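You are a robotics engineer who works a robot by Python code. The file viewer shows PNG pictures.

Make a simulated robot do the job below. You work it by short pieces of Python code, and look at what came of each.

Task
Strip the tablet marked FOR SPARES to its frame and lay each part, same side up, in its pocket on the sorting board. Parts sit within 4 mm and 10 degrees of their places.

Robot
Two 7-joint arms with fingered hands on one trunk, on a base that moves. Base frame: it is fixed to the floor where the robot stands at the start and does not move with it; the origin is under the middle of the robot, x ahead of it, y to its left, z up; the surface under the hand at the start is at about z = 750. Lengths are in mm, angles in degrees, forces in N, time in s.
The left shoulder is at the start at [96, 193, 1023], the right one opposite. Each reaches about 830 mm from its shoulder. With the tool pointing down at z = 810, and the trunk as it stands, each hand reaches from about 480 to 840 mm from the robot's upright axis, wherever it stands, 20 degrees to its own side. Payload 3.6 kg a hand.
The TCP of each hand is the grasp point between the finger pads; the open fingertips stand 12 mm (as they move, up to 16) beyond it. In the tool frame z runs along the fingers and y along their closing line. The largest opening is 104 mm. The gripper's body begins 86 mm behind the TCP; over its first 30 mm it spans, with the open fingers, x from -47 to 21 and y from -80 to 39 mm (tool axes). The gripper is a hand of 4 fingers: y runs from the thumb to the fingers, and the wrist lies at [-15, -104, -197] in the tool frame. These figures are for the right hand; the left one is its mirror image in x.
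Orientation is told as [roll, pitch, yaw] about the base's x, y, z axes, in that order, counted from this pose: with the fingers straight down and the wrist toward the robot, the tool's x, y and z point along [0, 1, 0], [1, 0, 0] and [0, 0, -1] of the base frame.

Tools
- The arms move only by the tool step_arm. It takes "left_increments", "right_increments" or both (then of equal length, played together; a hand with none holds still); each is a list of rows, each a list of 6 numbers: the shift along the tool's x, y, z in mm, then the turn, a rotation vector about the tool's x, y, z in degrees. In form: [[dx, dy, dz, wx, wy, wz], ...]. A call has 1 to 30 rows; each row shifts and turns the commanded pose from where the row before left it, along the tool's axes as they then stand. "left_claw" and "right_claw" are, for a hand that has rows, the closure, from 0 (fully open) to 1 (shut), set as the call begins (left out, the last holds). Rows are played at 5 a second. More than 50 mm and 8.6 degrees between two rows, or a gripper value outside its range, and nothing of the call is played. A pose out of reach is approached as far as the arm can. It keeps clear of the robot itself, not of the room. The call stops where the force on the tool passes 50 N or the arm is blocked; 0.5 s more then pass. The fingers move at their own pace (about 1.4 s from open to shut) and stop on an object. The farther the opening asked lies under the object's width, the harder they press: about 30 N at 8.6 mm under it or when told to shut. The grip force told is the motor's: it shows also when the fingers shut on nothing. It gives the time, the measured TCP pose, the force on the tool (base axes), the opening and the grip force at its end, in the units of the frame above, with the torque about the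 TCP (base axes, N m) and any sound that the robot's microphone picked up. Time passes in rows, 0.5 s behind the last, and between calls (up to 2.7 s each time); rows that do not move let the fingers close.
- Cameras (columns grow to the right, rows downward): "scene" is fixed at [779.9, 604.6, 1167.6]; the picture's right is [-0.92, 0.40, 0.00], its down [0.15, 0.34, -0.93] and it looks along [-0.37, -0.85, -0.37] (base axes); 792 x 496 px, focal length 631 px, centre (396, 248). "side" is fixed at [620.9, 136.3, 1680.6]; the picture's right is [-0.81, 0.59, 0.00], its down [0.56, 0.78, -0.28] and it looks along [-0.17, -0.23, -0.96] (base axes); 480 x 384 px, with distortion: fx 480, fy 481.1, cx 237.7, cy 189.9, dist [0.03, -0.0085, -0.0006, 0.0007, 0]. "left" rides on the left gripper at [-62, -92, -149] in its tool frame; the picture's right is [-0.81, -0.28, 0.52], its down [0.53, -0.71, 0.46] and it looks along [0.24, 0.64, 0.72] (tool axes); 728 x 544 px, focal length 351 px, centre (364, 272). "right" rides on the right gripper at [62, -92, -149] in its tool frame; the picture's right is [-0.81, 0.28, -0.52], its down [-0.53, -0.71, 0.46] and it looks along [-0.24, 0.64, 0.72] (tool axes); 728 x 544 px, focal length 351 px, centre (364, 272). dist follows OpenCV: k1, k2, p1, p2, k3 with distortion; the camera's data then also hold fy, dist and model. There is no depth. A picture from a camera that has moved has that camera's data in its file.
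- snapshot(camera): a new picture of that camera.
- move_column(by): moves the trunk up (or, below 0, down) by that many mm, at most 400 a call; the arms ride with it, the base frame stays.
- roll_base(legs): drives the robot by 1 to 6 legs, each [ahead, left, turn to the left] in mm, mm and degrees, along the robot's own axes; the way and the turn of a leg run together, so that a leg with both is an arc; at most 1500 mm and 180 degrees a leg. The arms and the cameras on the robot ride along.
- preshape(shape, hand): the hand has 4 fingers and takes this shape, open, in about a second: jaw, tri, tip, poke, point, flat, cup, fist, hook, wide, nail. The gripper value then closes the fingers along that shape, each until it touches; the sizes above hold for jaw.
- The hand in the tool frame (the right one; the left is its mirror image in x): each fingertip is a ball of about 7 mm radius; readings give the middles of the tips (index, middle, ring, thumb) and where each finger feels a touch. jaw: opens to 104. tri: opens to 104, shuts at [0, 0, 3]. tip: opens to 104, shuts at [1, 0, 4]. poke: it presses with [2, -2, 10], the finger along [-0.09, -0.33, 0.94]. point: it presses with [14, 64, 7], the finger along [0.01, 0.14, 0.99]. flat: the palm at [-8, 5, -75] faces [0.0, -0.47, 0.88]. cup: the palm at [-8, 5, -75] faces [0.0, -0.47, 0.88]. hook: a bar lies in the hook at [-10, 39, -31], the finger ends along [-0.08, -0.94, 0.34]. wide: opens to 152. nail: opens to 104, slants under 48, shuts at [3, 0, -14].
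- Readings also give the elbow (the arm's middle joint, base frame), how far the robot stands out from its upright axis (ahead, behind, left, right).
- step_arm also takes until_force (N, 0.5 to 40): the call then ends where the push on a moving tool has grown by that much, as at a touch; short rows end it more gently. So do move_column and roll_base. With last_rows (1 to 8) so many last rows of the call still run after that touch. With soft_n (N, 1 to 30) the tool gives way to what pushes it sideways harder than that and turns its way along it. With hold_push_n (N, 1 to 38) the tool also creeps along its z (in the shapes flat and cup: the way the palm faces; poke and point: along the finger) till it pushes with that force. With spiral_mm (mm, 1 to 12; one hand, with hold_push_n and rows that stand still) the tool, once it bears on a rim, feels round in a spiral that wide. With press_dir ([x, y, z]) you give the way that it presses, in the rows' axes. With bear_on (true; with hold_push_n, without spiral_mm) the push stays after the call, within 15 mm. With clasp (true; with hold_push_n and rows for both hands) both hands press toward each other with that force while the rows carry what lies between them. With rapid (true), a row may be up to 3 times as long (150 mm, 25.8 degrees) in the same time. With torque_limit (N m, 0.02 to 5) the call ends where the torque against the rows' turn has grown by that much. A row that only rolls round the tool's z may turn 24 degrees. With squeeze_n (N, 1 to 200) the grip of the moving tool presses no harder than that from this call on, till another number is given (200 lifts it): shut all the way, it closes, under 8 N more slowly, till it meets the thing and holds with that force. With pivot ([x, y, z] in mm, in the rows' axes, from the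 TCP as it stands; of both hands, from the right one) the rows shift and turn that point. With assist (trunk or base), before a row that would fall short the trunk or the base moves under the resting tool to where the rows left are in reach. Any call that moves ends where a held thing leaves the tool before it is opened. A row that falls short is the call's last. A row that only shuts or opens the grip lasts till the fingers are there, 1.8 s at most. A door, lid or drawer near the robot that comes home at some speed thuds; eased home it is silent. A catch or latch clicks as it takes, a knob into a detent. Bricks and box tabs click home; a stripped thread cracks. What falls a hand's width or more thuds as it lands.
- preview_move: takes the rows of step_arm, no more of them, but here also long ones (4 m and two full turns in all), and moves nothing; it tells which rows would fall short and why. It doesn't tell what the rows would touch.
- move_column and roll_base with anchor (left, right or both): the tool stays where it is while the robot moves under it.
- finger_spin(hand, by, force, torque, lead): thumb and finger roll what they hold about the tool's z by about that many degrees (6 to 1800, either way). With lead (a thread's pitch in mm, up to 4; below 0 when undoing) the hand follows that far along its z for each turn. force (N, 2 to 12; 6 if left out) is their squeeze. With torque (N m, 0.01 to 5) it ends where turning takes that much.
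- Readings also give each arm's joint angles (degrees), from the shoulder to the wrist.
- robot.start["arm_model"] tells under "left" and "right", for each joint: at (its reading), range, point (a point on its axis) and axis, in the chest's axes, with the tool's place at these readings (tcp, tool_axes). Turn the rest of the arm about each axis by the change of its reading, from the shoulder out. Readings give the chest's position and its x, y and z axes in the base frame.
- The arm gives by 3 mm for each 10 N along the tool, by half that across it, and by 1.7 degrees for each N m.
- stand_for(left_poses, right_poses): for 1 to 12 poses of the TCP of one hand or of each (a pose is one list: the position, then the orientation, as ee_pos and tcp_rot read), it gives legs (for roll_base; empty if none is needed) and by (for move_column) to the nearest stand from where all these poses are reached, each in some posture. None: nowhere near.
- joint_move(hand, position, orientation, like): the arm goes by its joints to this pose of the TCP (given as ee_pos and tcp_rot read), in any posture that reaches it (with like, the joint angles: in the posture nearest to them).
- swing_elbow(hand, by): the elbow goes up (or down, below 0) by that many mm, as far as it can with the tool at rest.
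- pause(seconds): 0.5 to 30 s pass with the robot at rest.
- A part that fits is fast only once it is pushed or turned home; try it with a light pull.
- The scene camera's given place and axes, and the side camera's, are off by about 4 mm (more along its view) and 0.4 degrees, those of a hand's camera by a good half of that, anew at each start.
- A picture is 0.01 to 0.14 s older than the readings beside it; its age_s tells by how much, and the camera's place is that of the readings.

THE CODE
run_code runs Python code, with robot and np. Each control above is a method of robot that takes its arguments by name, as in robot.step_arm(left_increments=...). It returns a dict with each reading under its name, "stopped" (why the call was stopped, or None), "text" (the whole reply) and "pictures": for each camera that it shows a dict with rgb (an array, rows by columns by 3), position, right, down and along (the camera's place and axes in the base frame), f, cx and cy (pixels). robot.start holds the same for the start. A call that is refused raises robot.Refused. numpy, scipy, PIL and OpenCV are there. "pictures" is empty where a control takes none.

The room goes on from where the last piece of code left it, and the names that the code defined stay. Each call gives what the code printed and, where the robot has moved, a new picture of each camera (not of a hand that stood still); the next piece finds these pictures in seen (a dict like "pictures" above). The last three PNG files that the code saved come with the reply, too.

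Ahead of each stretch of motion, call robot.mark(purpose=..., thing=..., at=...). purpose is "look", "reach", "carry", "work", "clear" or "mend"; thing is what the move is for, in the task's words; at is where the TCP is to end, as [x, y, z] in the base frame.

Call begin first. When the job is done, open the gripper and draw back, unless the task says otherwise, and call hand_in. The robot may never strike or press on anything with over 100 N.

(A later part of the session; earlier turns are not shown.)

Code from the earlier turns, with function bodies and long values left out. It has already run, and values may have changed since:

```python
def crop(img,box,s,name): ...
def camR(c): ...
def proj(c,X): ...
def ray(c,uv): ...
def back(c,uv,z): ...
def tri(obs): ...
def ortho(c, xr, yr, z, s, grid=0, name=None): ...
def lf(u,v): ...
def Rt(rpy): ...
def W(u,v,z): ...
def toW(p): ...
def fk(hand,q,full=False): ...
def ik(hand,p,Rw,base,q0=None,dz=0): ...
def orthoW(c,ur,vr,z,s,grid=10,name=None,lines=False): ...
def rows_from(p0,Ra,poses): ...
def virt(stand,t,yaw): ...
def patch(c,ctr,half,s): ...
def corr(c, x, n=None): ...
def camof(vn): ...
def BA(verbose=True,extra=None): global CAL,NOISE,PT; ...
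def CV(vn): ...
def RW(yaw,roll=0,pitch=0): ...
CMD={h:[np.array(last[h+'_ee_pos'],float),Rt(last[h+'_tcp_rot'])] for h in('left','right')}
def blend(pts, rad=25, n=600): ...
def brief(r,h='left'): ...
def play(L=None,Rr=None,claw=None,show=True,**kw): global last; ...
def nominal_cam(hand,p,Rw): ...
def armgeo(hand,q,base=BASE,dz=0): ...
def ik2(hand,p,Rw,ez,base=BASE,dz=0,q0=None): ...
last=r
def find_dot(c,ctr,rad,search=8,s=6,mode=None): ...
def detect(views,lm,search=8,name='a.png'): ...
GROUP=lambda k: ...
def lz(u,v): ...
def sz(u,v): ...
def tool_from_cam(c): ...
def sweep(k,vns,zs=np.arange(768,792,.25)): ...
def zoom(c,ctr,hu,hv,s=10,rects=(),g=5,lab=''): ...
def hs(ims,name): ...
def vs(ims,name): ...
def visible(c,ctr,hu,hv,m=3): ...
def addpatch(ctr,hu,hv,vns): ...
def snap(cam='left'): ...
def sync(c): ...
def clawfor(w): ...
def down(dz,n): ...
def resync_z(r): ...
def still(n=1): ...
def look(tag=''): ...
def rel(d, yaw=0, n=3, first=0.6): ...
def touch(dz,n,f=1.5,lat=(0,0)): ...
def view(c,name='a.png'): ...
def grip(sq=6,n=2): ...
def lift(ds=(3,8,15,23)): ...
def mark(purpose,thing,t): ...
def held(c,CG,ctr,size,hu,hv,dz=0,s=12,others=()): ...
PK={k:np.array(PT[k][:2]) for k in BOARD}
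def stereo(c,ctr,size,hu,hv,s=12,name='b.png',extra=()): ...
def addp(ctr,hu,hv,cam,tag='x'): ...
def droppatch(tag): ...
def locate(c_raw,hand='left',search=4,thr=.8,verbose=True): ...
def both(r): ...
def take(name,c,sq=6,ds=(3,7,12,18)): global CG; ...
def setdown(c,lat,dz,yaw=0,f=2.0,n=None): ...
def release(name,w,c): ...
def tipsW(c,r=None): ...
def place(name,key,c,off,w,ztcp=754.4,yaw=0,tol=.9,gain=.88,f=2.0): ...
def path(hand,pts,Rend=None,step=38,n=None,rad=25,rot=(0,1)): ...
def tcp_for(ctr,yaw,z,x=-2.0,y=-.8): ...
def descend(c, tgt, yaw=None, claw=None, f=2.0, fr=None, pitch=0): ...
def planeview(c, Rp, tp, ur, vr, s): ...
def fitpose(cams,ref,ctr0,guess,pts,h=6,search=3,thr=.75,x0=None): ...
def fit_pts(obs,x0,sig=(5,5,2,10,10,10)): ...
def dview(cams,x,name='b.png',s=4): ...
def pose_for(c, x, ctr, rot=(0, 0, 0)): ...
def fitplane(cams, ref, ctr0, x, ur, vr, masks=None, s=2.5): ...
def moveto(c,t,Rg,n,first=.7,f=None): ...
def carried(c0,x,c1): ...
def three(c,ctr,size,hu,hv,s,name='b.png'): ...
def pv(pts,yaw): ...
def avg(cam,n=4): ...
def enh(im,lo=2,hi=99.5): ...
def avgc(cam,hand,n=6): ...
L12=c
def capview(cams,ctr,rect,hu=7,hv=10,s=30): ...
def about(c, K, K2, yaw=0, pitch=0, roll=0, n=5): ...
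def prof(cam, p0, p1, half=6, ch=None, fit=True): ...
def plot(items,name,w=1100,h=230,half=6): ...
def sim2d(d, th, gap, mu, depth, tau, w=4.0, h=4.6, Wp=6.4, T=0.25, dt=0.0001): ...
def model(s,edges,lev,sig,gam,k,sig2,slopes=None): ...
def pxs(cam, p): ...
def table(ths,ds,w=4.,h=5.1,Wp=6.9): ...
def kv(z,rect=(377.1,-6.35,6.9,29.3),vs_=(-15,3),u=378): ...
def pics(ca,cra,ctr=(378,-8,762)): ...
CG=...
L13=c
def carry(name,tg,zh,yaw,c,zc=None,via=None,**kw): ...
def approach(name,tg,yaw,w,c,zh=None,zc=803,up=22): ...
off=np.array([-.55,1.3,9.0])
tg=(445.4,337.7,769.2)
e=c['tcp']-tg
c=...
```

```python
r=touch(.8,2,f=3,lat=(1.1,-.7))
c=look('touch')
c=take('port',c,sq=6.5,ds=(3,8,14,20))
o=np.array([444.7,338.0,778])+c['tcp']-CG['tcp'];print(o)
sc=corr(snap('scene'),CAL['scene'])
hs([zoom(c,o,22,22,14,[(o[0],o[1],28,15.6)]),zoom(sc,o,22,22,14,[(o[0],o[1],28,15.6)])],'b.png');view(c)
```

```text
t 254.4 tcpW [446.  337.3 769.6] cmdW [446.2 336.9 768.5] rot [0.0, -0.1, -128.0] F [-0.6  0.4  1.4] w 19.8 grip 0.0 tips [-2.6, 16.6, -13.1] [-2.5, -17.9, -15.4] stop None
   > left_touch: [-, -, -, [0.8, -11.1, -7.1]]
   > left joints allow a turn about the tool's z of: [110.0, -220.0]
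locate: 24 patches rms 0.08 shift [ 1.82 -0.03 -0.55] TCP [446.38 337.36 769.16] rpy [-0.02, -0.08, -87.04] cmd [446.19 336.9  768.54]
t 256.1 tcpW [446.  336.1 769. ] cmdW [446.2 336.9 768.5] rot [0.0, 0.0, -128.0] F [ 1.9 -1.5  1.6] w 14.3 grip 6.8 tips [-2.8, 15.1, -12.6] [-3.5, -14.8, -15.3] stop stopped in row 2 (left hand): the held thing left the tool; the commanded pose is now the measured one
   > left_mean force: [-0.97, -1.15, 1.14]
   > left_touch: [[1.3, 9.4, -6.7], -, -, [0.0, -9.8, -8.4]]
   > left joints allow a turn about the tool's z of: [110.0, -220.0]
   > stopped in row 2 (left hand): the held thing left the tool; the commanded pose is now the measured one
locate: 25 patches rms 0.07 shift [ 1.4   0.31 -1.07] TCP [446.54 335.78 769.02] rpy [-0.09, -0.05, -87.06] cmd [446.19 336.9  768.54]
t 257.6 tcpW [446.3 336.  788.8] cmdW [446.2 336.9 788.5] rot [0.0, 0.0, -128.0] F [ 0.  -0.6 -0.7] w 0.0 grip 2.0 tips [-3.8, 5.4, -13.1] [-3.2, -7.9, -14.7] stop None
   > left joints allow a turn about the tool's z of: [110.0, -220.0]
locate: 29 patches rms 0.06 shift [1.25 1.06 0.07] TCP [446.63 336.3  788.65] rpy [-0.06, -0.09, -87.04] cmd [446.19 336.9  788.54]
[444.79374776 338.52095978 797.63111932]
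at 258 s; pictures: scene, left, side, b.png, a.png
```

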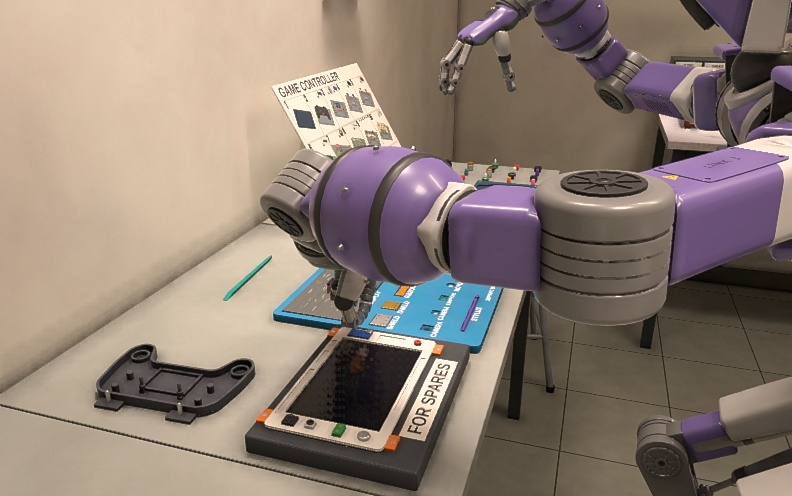

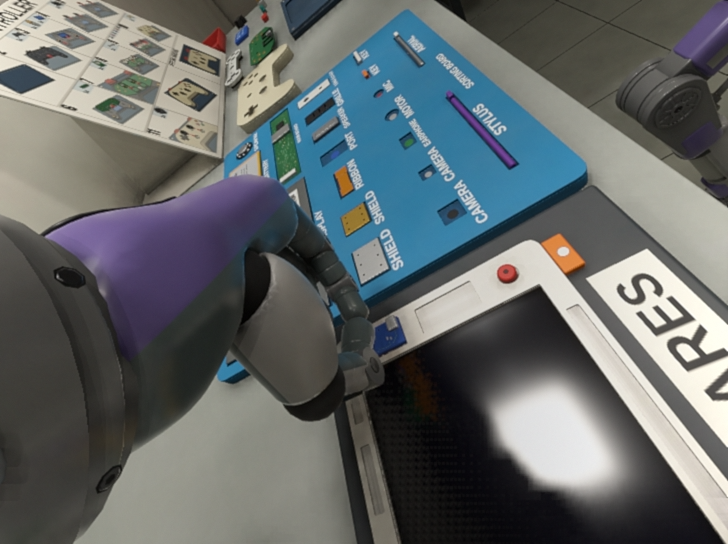

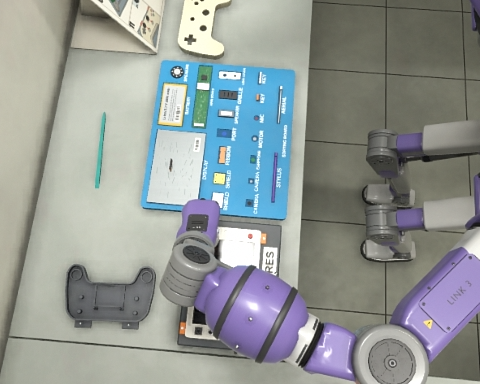

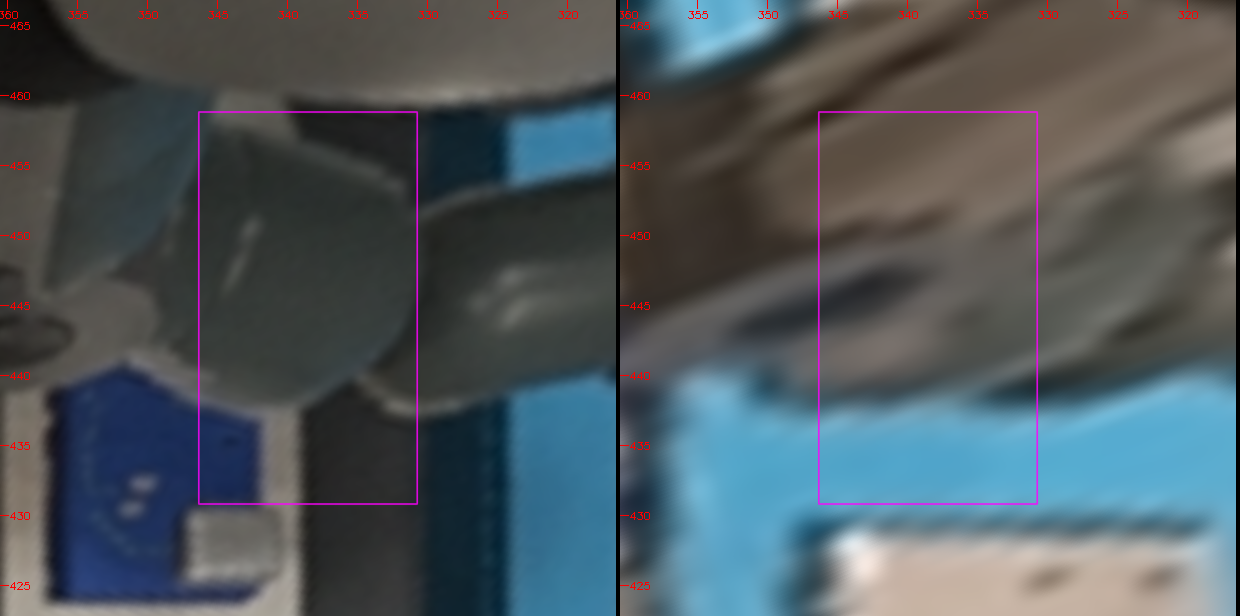

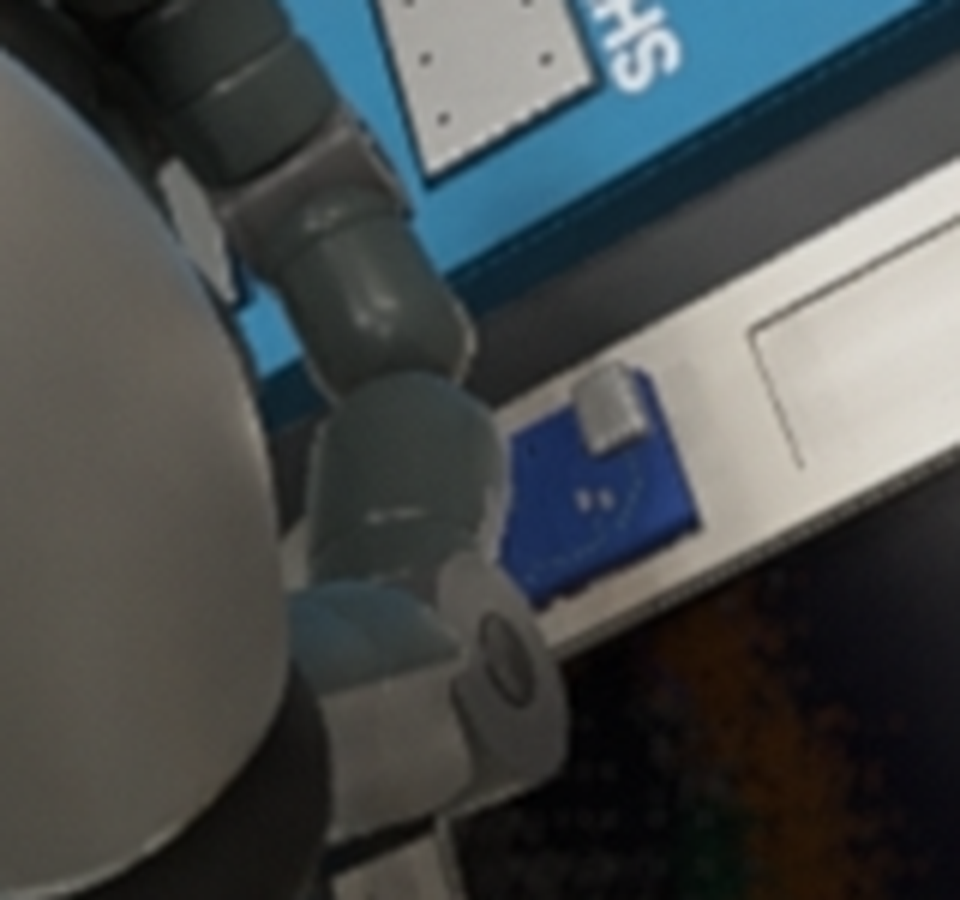

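```python
import inspect
print(PK)
c=look('p_re')
print(c['tcp'])
view(c)
```

```text
{'display': array([528.7215457 , 207.53794221]), 'battery': array([554.65747223,  69.6732123 ]), 'spk': array([554.64288068,  -6.20990643]), 'main': array([494.76333947,  45.68206665]), 'sh1': array([440.81223548, 269.46817242]), 'sh2': array([440.88217656, 223.5199825 ]), 'ribbon': array([440.90455927, 173.57169292]), 'port': array([440.85653027, 125.58005228]), 'spkbox': array([440.88165252,  81.55135263]), 'grille': array([440.87634868,  37.71238442]), 'lens': array([440.81775905,  -8.25793572]), 'cam1': array([376.92728521, 269.45265024]), 'cam2': array([376.97965196, 223.45157835]), 'ear': array([376.89276314, 177.64545972]), 'motor': array([376.96130648, 131.52086476]), 'mic': array([376.93272068,  85.57215123]), 'key2': array([377.04207701,  39.74351149]), 'key1': array([377.11329587,  -6.21543772]), 'aerial': array([331.09593645,  51.69658449]), 'stylus': array([331. , 211.5])}
locate: 29 patches rms 0.06 shift [1.25 1.06 0.07] TCP [446.64 336.31 788.65] rpy [-0.06, -0.09, -87.04] cmd [446.19 336.9  788.54]
[446.63532131 336.30563248 788.65421235]
at 258 s; pictures: a.png
```

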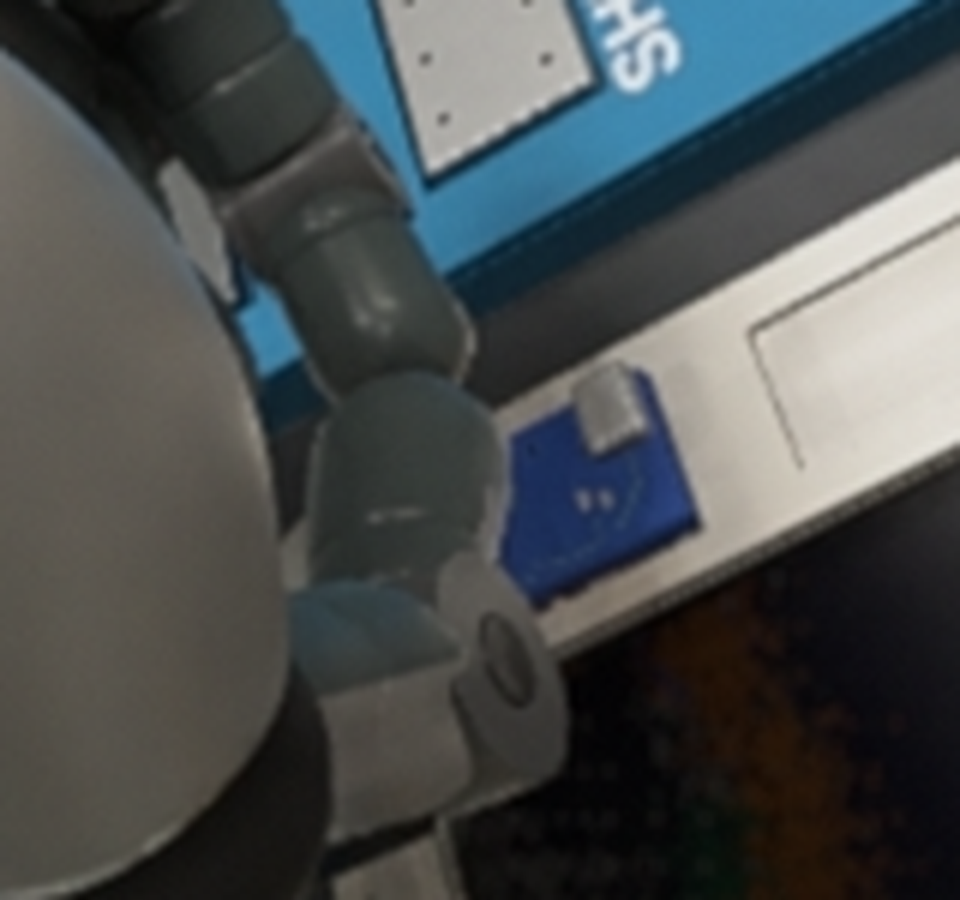

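```python
cr=three(c,(444.7,338.0,778),(28,15.6),22,20,12)
hs([zoom(x,(444.7,338.0,778),22,20,12,[(444.7,338,28,15.6)],lab=n) for x,n in ((L13,'L13'),(L12,'L12'))],'c.png')
print(last['text'])
```

```text
slopes [[0.41, -0.57], [0.4, 1.29], [0.64, -1.63], [0.07, -0.19]] [444.7 338.  778. ]
t: 257.6
left_ee_pos: [557.3, -39.2, 788.8]
left_tcp_rot: [0.0, 0.0, -128.0]
left_ft_force: [-0.4, -0.5, -0.7]
left_ft_torque: [-0.03, -0.02, 0.02]
left_width: 0.0
left_finger_force: 2.0
left_shape: nail
left_fingertips: [[-3.8, 5.4, -13.1], [7.7, -4.2, -48.4], [25.4, -7.0, -55.1], [-3.2, -7.9, -14.7]]
left_joint angles: [121.5, 55.2, -88.2, 78.9, 122.0, -71.5, -69.6]
left_elbow: [487.9, 284.9, 1000.6]
right_ee_pos: [198.2, -381.9, 1013.7]
right_tcp_rot: [0.5, 0.0, -7.6]
right_ft_force: [0.2, 0.8, 0.0]
right_ft_torque: [0.0, 0.0, -0.02]
right_width: 103.6
right_finger_force: 0.0
right_shape: jaw
right_fingertips: [[5.1, 57.9, 2.7], [-10.8, 59.2, 4.1], [-27.8, 58.8, 0.2], [0.5, -59.8, 2.2]]
right_joint angles: [115.5, 59.1, -36.8, 103.6, -90.5, 96.7, -172.4]
right_elbow: [-116.4, -364.5, 1008.7]
left joints allow a turn about the tool's z of: [110.0, -220.0]
trunk travel left (down, up): [-248.0, 288.0]
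robot x, y, heading: [-23.0, 155.4, -41.6]
stands out: [620.0, 292.0, 495.0, 528.0]
chest position: [37.9, 103.3, 1032.8]
chest axes: [[0.5997, -0.5301, -0.5995], [0.6623, 0.7492, 0.0], [0.4492, -0.3971, 0.8003]]
at 258 s; pictures: b.png, c.png
```

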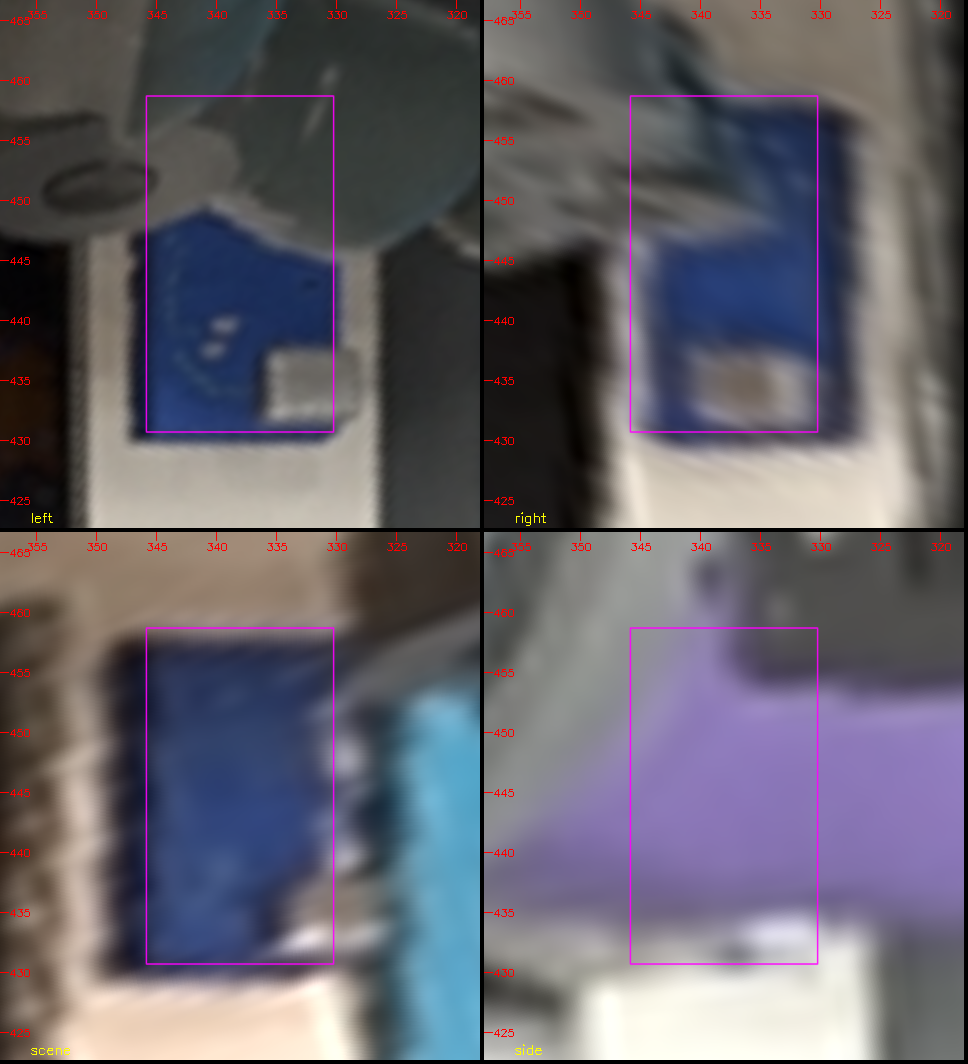

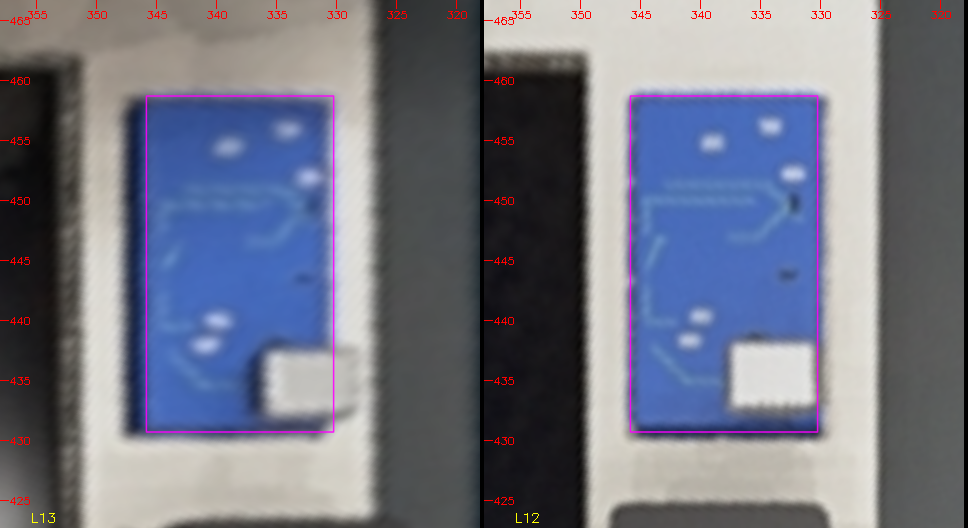

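```python
sync(c);tg=(445.6,338.3,773.5);mark('mend','port',(445.6,338.3,769.4))
p=c['tcp']
L=[(W(tg[0],tg[1]+.3,p[2]+(tg[2]-p[2])*t),RW(-87)) for t in (.15,.45,.75,.93,1)]
r=play(L,claw=clawfor(16.5))
c=look('hover port2');print(last['left_fingertips'],last['left_width']);print(tipsW(c))
view(c)
cr=stereo(c,(444.3,337.8,778),(28,15.6),22,22,12)
```

```text
t 258.9 tcpW [445.2 338.9 774.5] cmdW [445.6 338.6 773.5] rot [0.0, 0.0, -128.0] F [ 0.6 -0.4 -0.1] w 16.3 grip 0.0 tips [-3.4, 15.1, -14.4] [-2.3, -16.8, -15.0] stop None
   > left joints allow a turn about the tool's z of: [110.0, -220.0]
locate: 24 patches rms 0.06 shift [ 0.86  0.76 -1.19] TCP [445.7  338.88 773.97] rpy [-0.09, -0.1, -87.06] cmd [445.6 338.6 773.5]
[[-3.4, 15.1, -14.4], [8.6, -3.1, -47.8], [25.4, -7.0, -55.1], [-2.3, -16.8, -15.0]] 16.3
[array([443.1, 323.7, 788.4]), array([442.6, 355.6, 788.9])]
slopes L [ 0.45 -0.65] R [0.4  1.29] ctr [444.3 337.8 778. ]
at 259 s; pictures: scene, left, side, a.png, b.png
```

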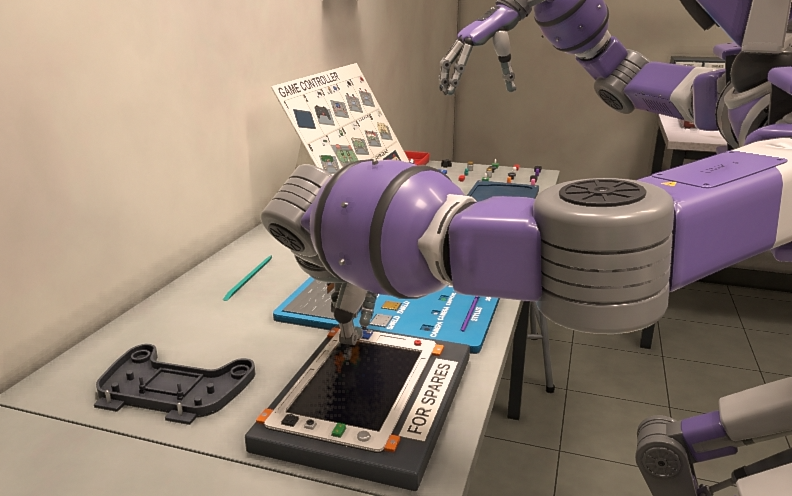

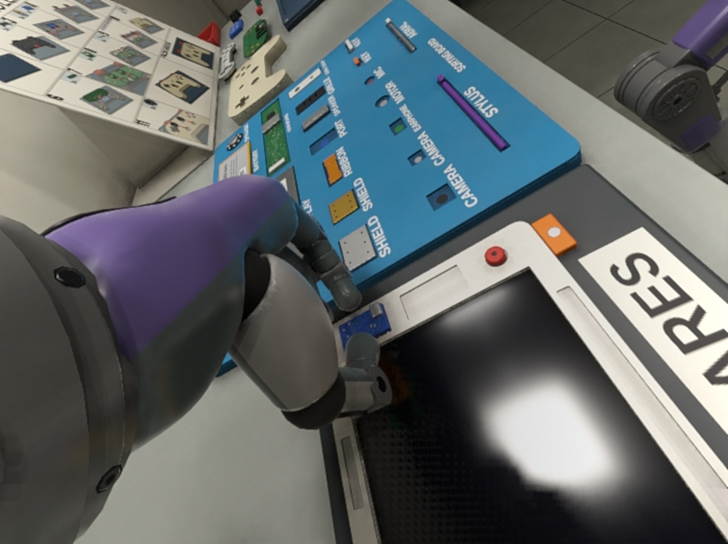

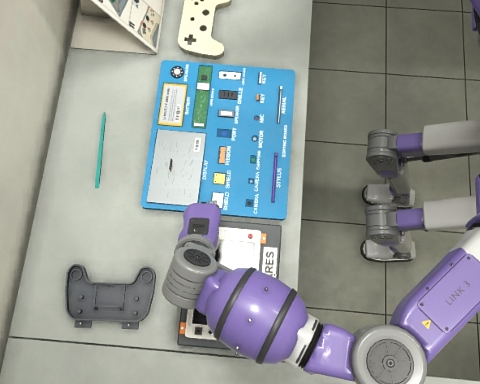

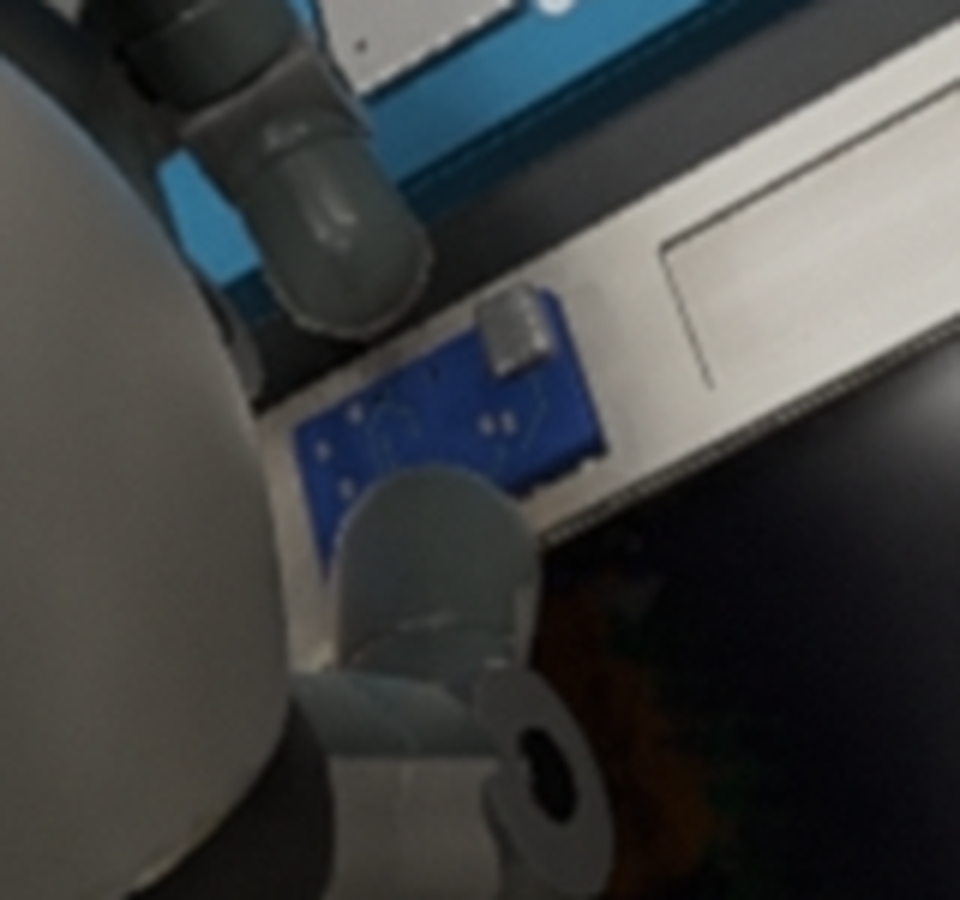

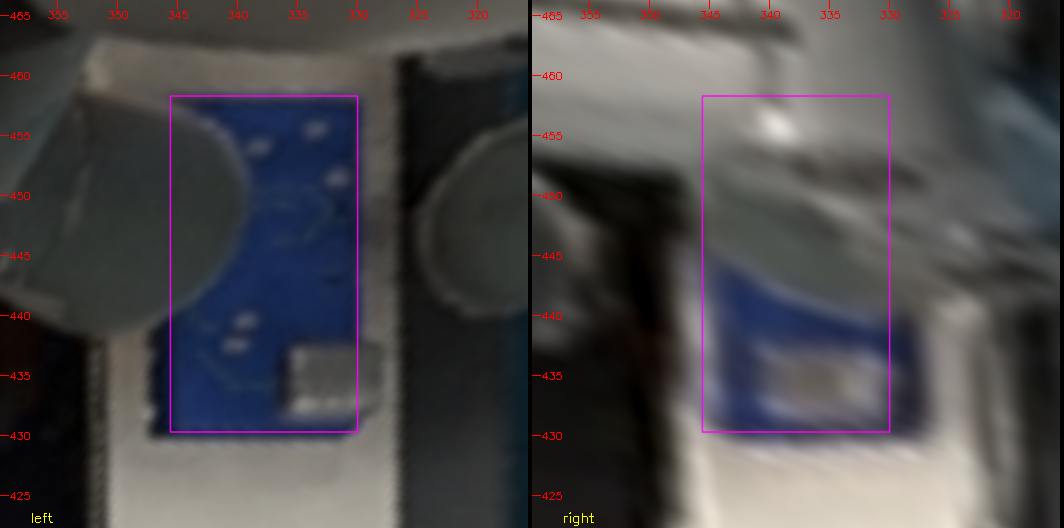

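```python
r=descend(c,(445.6,337.6,769.0),-87,f=2.0,fr=[.2,.4,.6,.75,.88,1])
c=look('touch port2');print(r['text'].split('left_joint')[0]);print(tipsW(c))
cr=stereo(c,(444.3,337.7,778),(28,15.6),22,22,12)
```

```text
t 260.5 tcpW [444.8 337.2 769.1] cmdW [445.5 337.4 768.8] rot [0.0, -0.1, -128.0] F [-0.3  0.5  2.4] w 16.7 grip 0.0 tips [-2.6, 14.9, -13.8] [-2.3, -16.8, -15.0] stop None
   > left_touch: [[-7.3, 10.9, -6.7], -, -, [1.1, -11.2, -6.9]]
   > left joints allow a turn about the tool's z of: [110.0, -220.0]
locate: 24 patches rms 0.08 shift [1.51 1.27 0.11] TCP [445.25 337.24 769.71] rpy [-0.09, -0.06, -87.06] cmd [445.53 337.4  768.81]
t: 260.5
left_ee_pos: [556.9, -37.3, 769.1]
left_tcp_rot: [0.0, -0.1, -128.0]
left_ft_force: [0.1, 0.6, 2.4]
left_ft_torque: [0.04, 0.0, 0.01]
left_width: 16.7
left_finger_force: 0.0
left_shape: nail
left_fingertips: [[-2.6, 14.9, -13.8], [8.6, -3.1, -47.8], [25.4, -7.0, -55.1], [-2.3, -16.8, -15.0]]
left_touch: [[-7.3, 10.9, -6.7], -, -, [1.1, -11.2, -6.9]]

[array([443.4, 322.2, 783.5]), array([442.1, 353.9, 784.7])]
slopes L [ 0.47 -0.65] R [0.4  1.29] ctr [444.3 337.7 778. ]
at 260 s; pictures: scene, left, side, b.png
```

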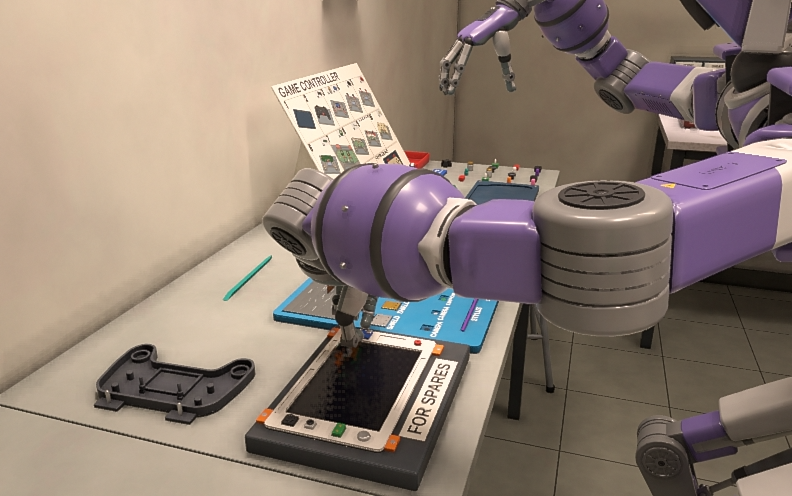

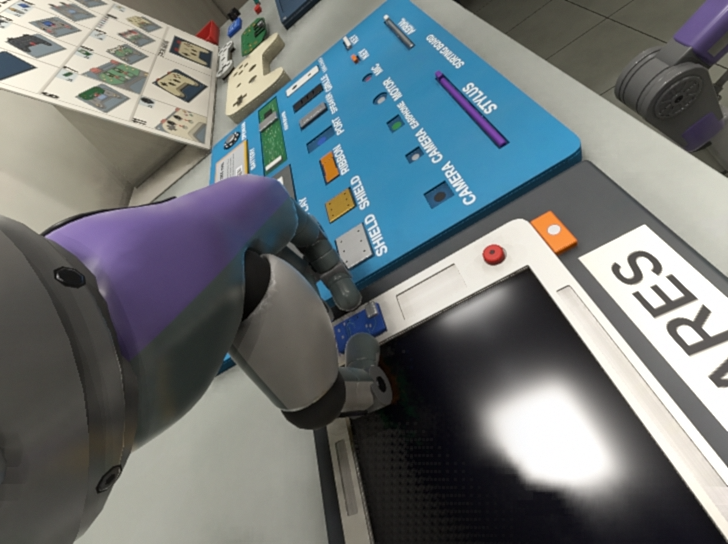

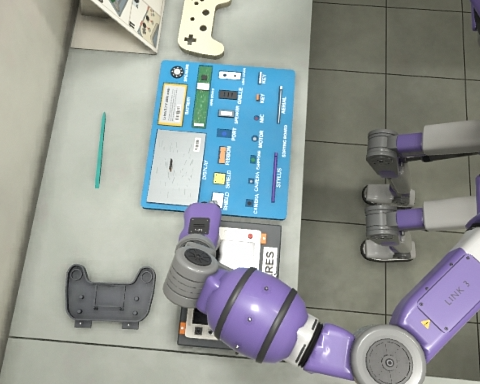

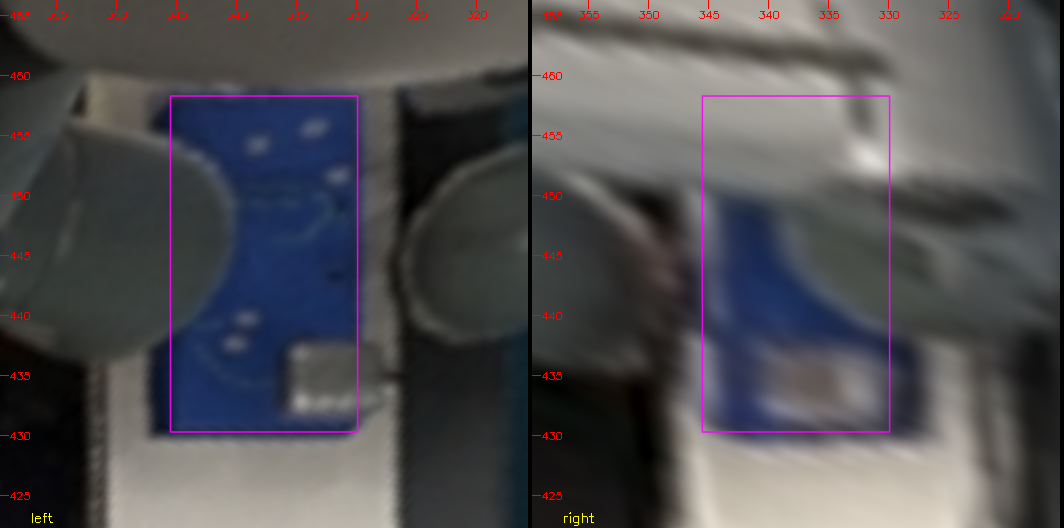

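```python
p,Rw=CMD['left']
L=[(p+W(0,.6,2.0),Rw),(p+W(0,.9,2.0),Rw),(p+W(0,.9,.8),Rw),(p+W(0,.9,-.1),Rw)]
r=play(L,claw=clawfor(13.3))
c=look('touch port3');print(r['text'].split('left_joint')[0]);print(tipsW(c))
```

```text
t 261.6 tcpW [443.3 337.4 769.8] cmdW [445.5 338.3 768.7] rot [0.0, -0.1, -128.1] F [-0.7  1.   1.2] w 13.1 grip 0.1 tips [-2.8, 13.2, -13.7] [-2.4, -14.6, -15.0] stop None
   > left_touch: [-, -, -, [0.5, -9.5, -7.2]]
   > left joints allow a turn about the tool's z of: [110.0, -220.0]
locate: 24 patches rms 0.08 shift [1.55 1.26 0.14] TCP [444.85 337.65 769.87] rpy [-0.14, -0.05, -87.1] cmd [445.53 338.3  768.71]
t: 261.6
left_ee_pos: [555.9, -36.2, 769.8]
left_tcp_rot: [0.0, -0.1, -128.1]
left_ft_force: [0.1, 1.2, 1.2]
left_ft_torque: [0.0, 0.0, -0.02]
left_width: 13.1
left_finger_force: 0.1
left_shape: nail
left_fingertips: [[-2.8, 13.2, -13.7], [7.5, -3.6, -47.2], [25.2, -6.7, -56.6], [-2.4, -14.6, -15.0]]
left_touch: [-, -, -, [0.5, -9.5, -7.2]]

[array([442.8, 324.3, 783.6]), array([441.8, 352.1, 784.9])]
at 262 s; pictures: scene, left, side
```

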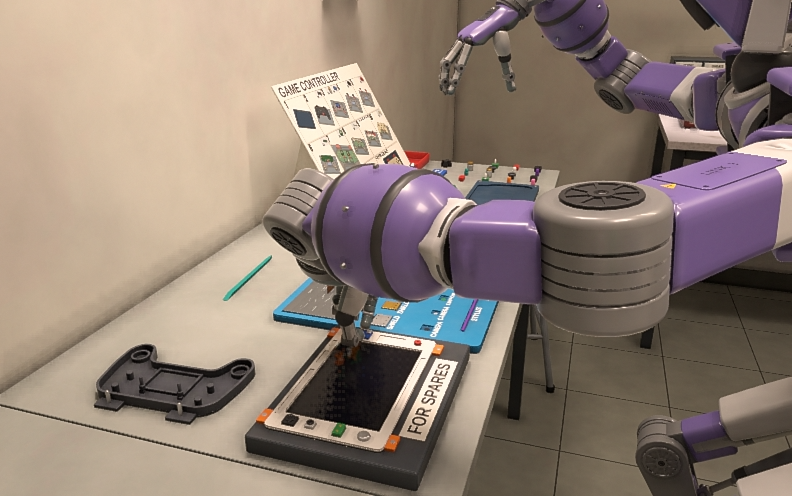

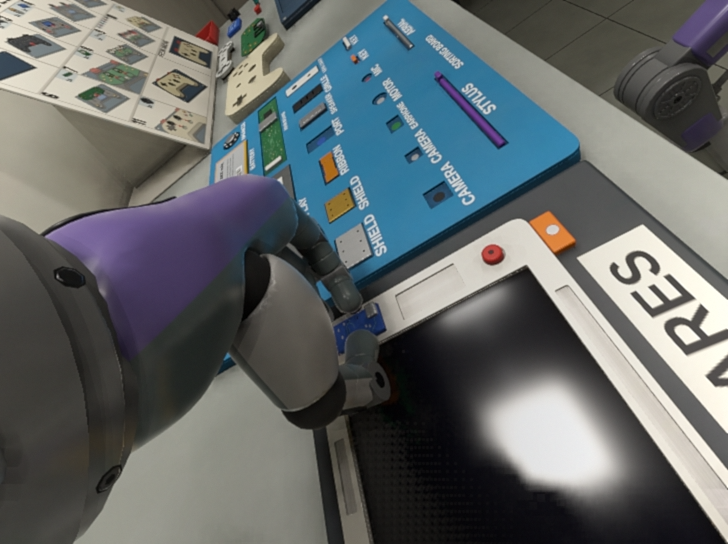

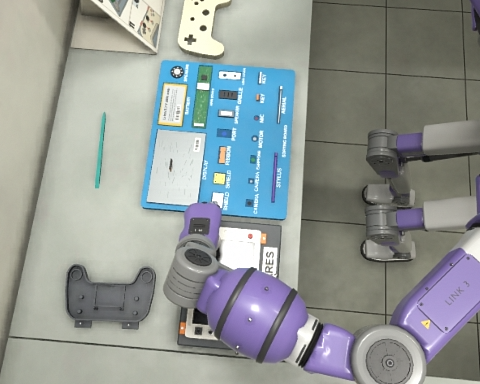

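```python
mark('work','port',c['tcp'])
r=play(still(2),claw=1.0,squeeze_n=6,hold_push_n=3)
CG=c=look('grip port2');print(r['text'].split('left_joint')[0]);print(tipsW(c))
cr=stereo(c,(444.3,337.7,778),(28,15.6),22,22,12)
```

```text
t 262.9 tcpW [443.4 337.4 769.3] cmdW [445.5 338.3 768.7] rot [0.0, -0.1, -128.0] F [ 1.1 -0.2  3.3] w 12.5 grip 5.9 tips [-2.8, 13.0, -14.1] [-3.2, -14.0, -15.1] stop None
   > left_mean force: [-0.27, -0.74, 2.84]
   > left_touch: [[-0.8, 8.5, -8.3], -, -, [1.1, -7.5, -8.2]]
   > left joints allow a turn about the tool's z of: [110.0, -220.0]
locate: 7 patches rms 0.11 shift [ 1.09  1.36 -2.  ] TCP [444.91 337.6  769.23] rpy [0.01, -0.2, -87.09] cmd [445.53 338.3  768.71]
t: 262.9
left_ee_pos: [556.0, -36.3, 769.3]
left_tcp_rot: [0.0, -0.1, -128.0]
left_ft_force: [0.7, -0.9, 3.3]
left_mean force: [-0.27, -0.74, 2.84]
left_ft_torque: [-0.03, 0.0, 0.01]
left_width: 12.5
left_finger_force: 5.9
left_shape: nail
left_fingertips: [[-2.8, 13.0, -14.1], [8.7, -2.7, -54.5], [25.2, -7.1, -63.2], [-3.2, -14.0, -15.1]]
left_touch: [[-0.8, 8.5, -8.3], -, -, [1.1, -7.5, -8.2]]

[array([442.8, 324.5, 783.4]), array([441. , 351.5, 784.3])]
slopes L [ 0.47 -0.66] R [0.4  1.29] ctr [444.3 337.7 778. ]
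at 263 s; pictures: scene, side, b.png
```

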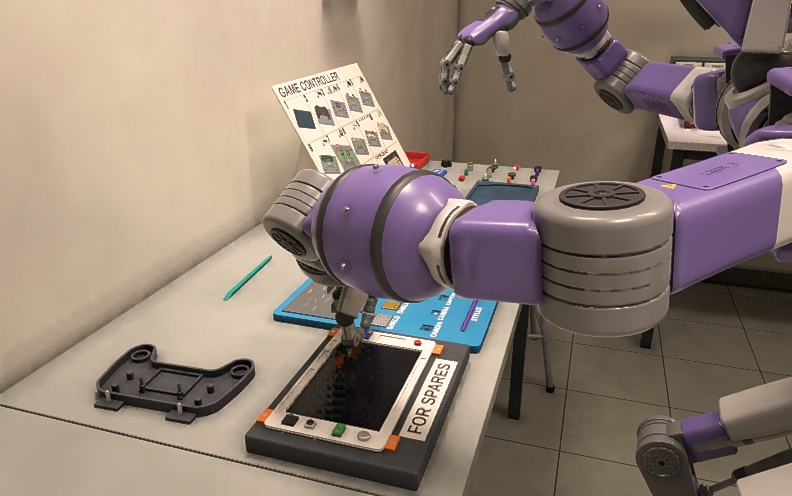

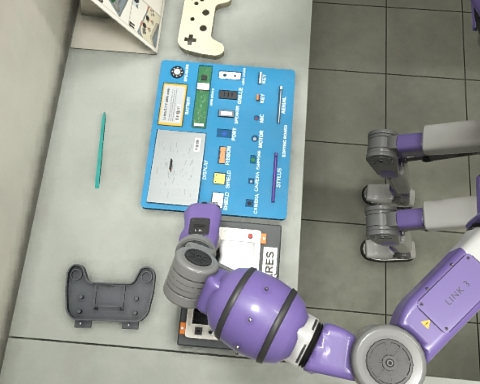

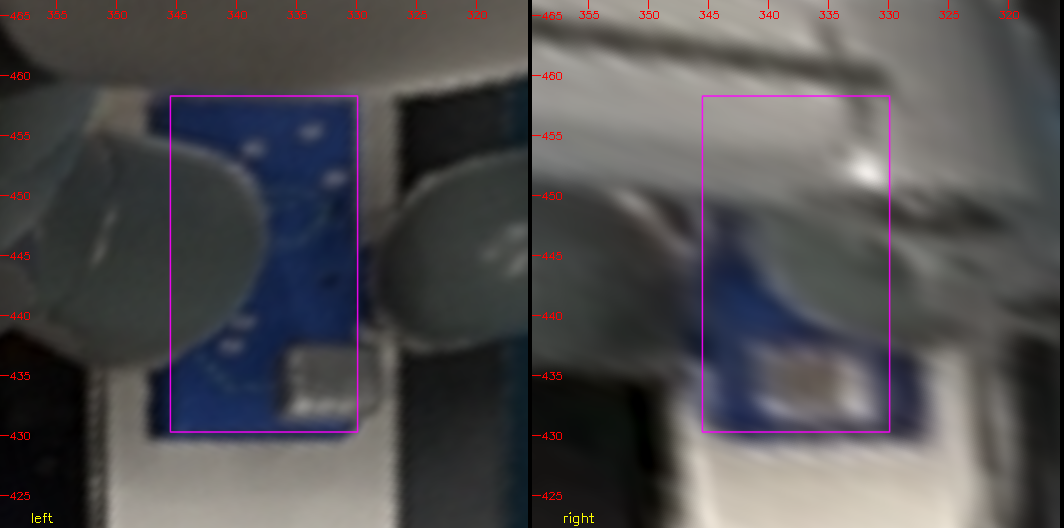

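```python
mark('carry','port',CG['tcp']+[0,0,18])
r=lift((3,7,12,18));c=look('lift port');print(r['text'].split('left_joint')[0])
d=c['tcp']-CG['tcp'];view(c)
cr=stereo(c,np.array((444.3,337.7,778))+d,(28,15.6),22,22,12)
```

```text
t 264.2 tcpW [444.5 337.1 785.9] cmdW [445.5 338.3 786.7] rot [0.0, 0.0, -128.0] F [0.4 0.2 0.1] w 12.0 grip 6.1 tips [-2.8, 13.0, -14.1] [-3.2, -14.0, -15.1] stop None
   > left_touch: [[1.2, 7.8, -7.3], -, -, [0.6, -8.0, -7.9]]
   > left joints allow a turn about the tool's z of: [110.0, -220.0]
locate: 27 patches rms 0.07 shift [ 0.79  0.93 -0.44] TCP [444.1  337.04 785.85] rpy [-0.06, -0.03, -87.04] cmd [445.53 338.3  786.71]
t: 264.2
left_ee_pos: [556.6, -37.2, 785.9]
left_tcp_rot: [0.0, 0.0, -128.0]
left_ft_force: [0.4, -0.1, 0.1]
left_ft_torque: [0.01, -0.02, -0.01]
left_width: 12.0
left_finger_force: 6.1
left_shape: nail
left_fingertips: [[-2.8, 13.0, -14.1], [8.2, -2.4, -58.5], [24.9, -5.5, -66.3], [-3.2, -14.0, -15.1]]
left_touch: [[1.2, 7.8, -7.3], -, -, [0.6, -8.0, -7.9]]

slopes L [ 0.47 -0.66] R [0.42 1.35] ctr [443.48 337.14 794.62]
at 264 s; pictures: scene, left, side, a.png, b.png
```

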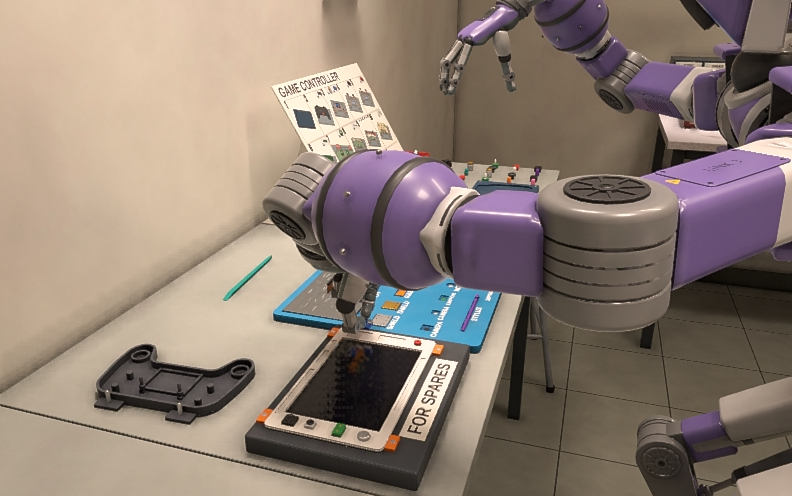

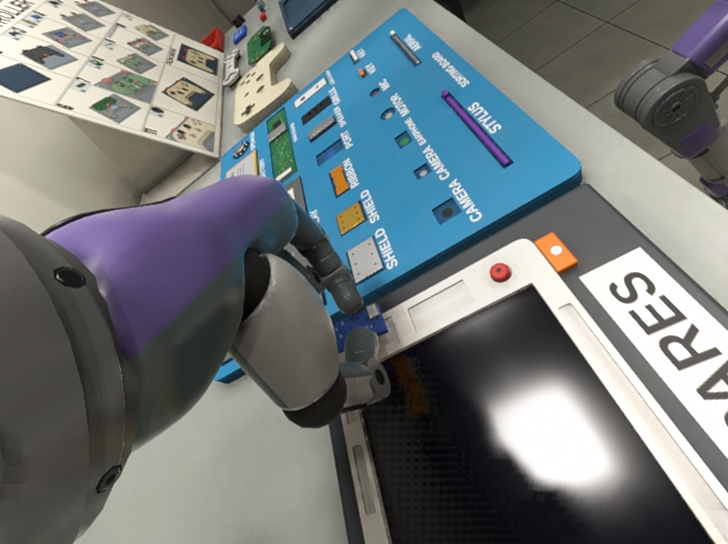

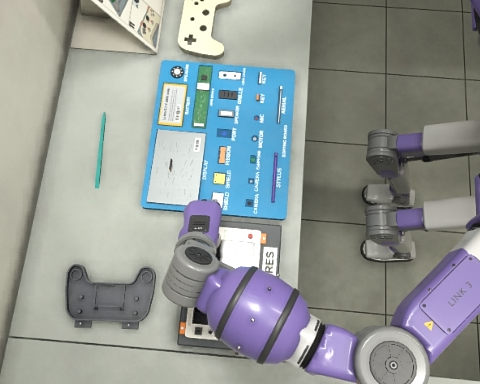

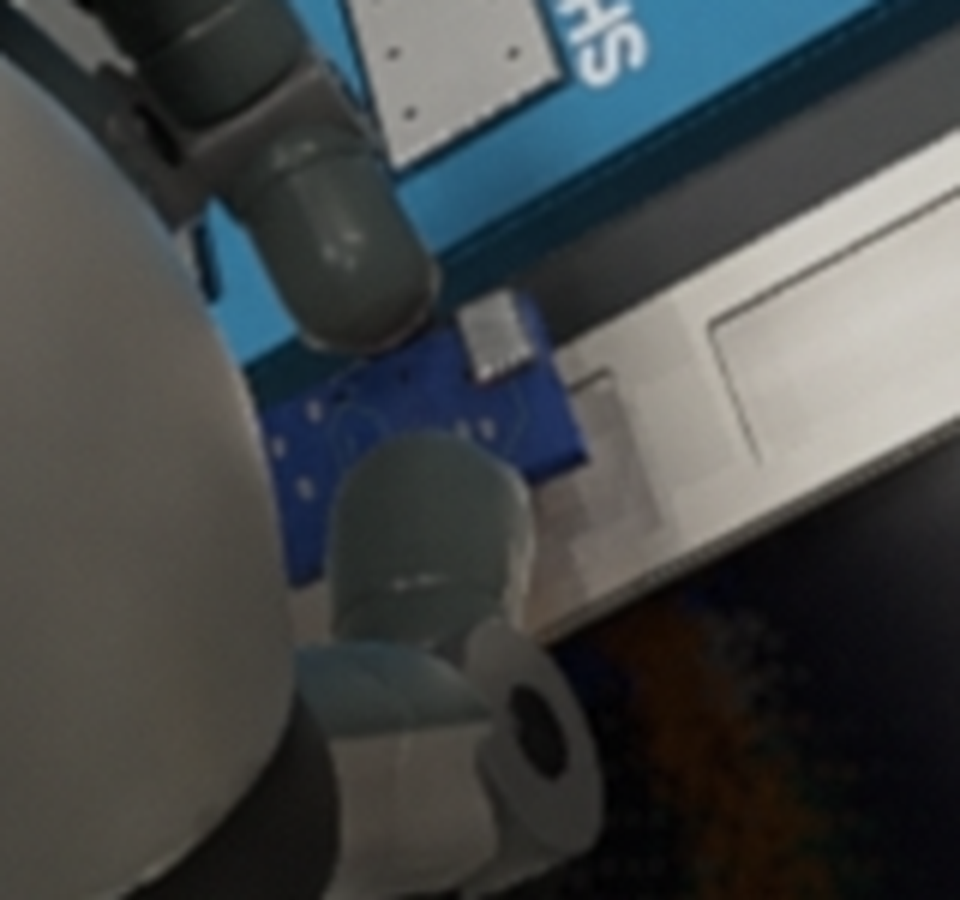

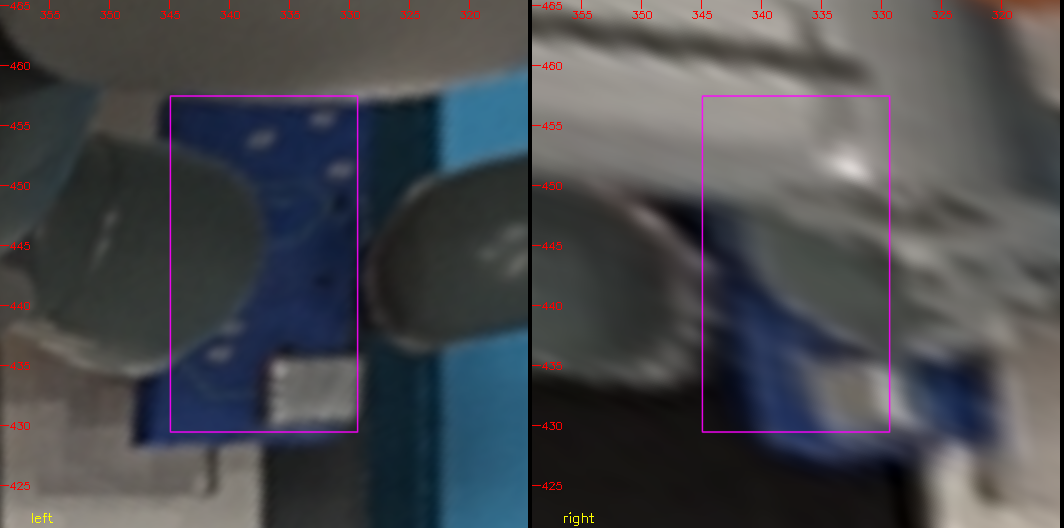

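```python
off=np.array([-.6,.1,8.8])
c=carry('port',PK['port']-off[:2],761,-87,c)
print(last['left_touch'] if 'left_touch' in last else last['text'])
cr=stereo(c,c['tcp']+off,(28,15.6),22,22,12);view(c)
```

```text
t 266.5 tcpW [443.  126.5 761.4] cmdW [441.5 125.5 761. ] rot [0.2, 0.2, -128.1] F [-0.1 -0.2  0.7] w 12.0 grip 5.7 tips [-2.8, 13.0, -14.1] [-3.2, -14.0, -15.1] stop None
   > left_touch: [[0.9, 7.8, -8.3], -, -, [0.8, -7.8, -7.8]]
   > left joints allow a turn about the tool's z of: [120.0, -210.0]
locate: 21 patches rms 0.15 shift [0.81 1.66 0.67] TCP [443.13 126.57 761.05] rpy [0.3, 0.27, -87.1] cmd [441.46 125.48 761.  ]
[[0.9, 7.8, -8.3], None, None, [0.8, -7.8, -7.8]]
slopes L [ 0.48 -0.65] R [0.39 0.73] ctr [442.53 126.67 769.85]
at 267 s; pictures: scene, left, side, b.png, a.png
```

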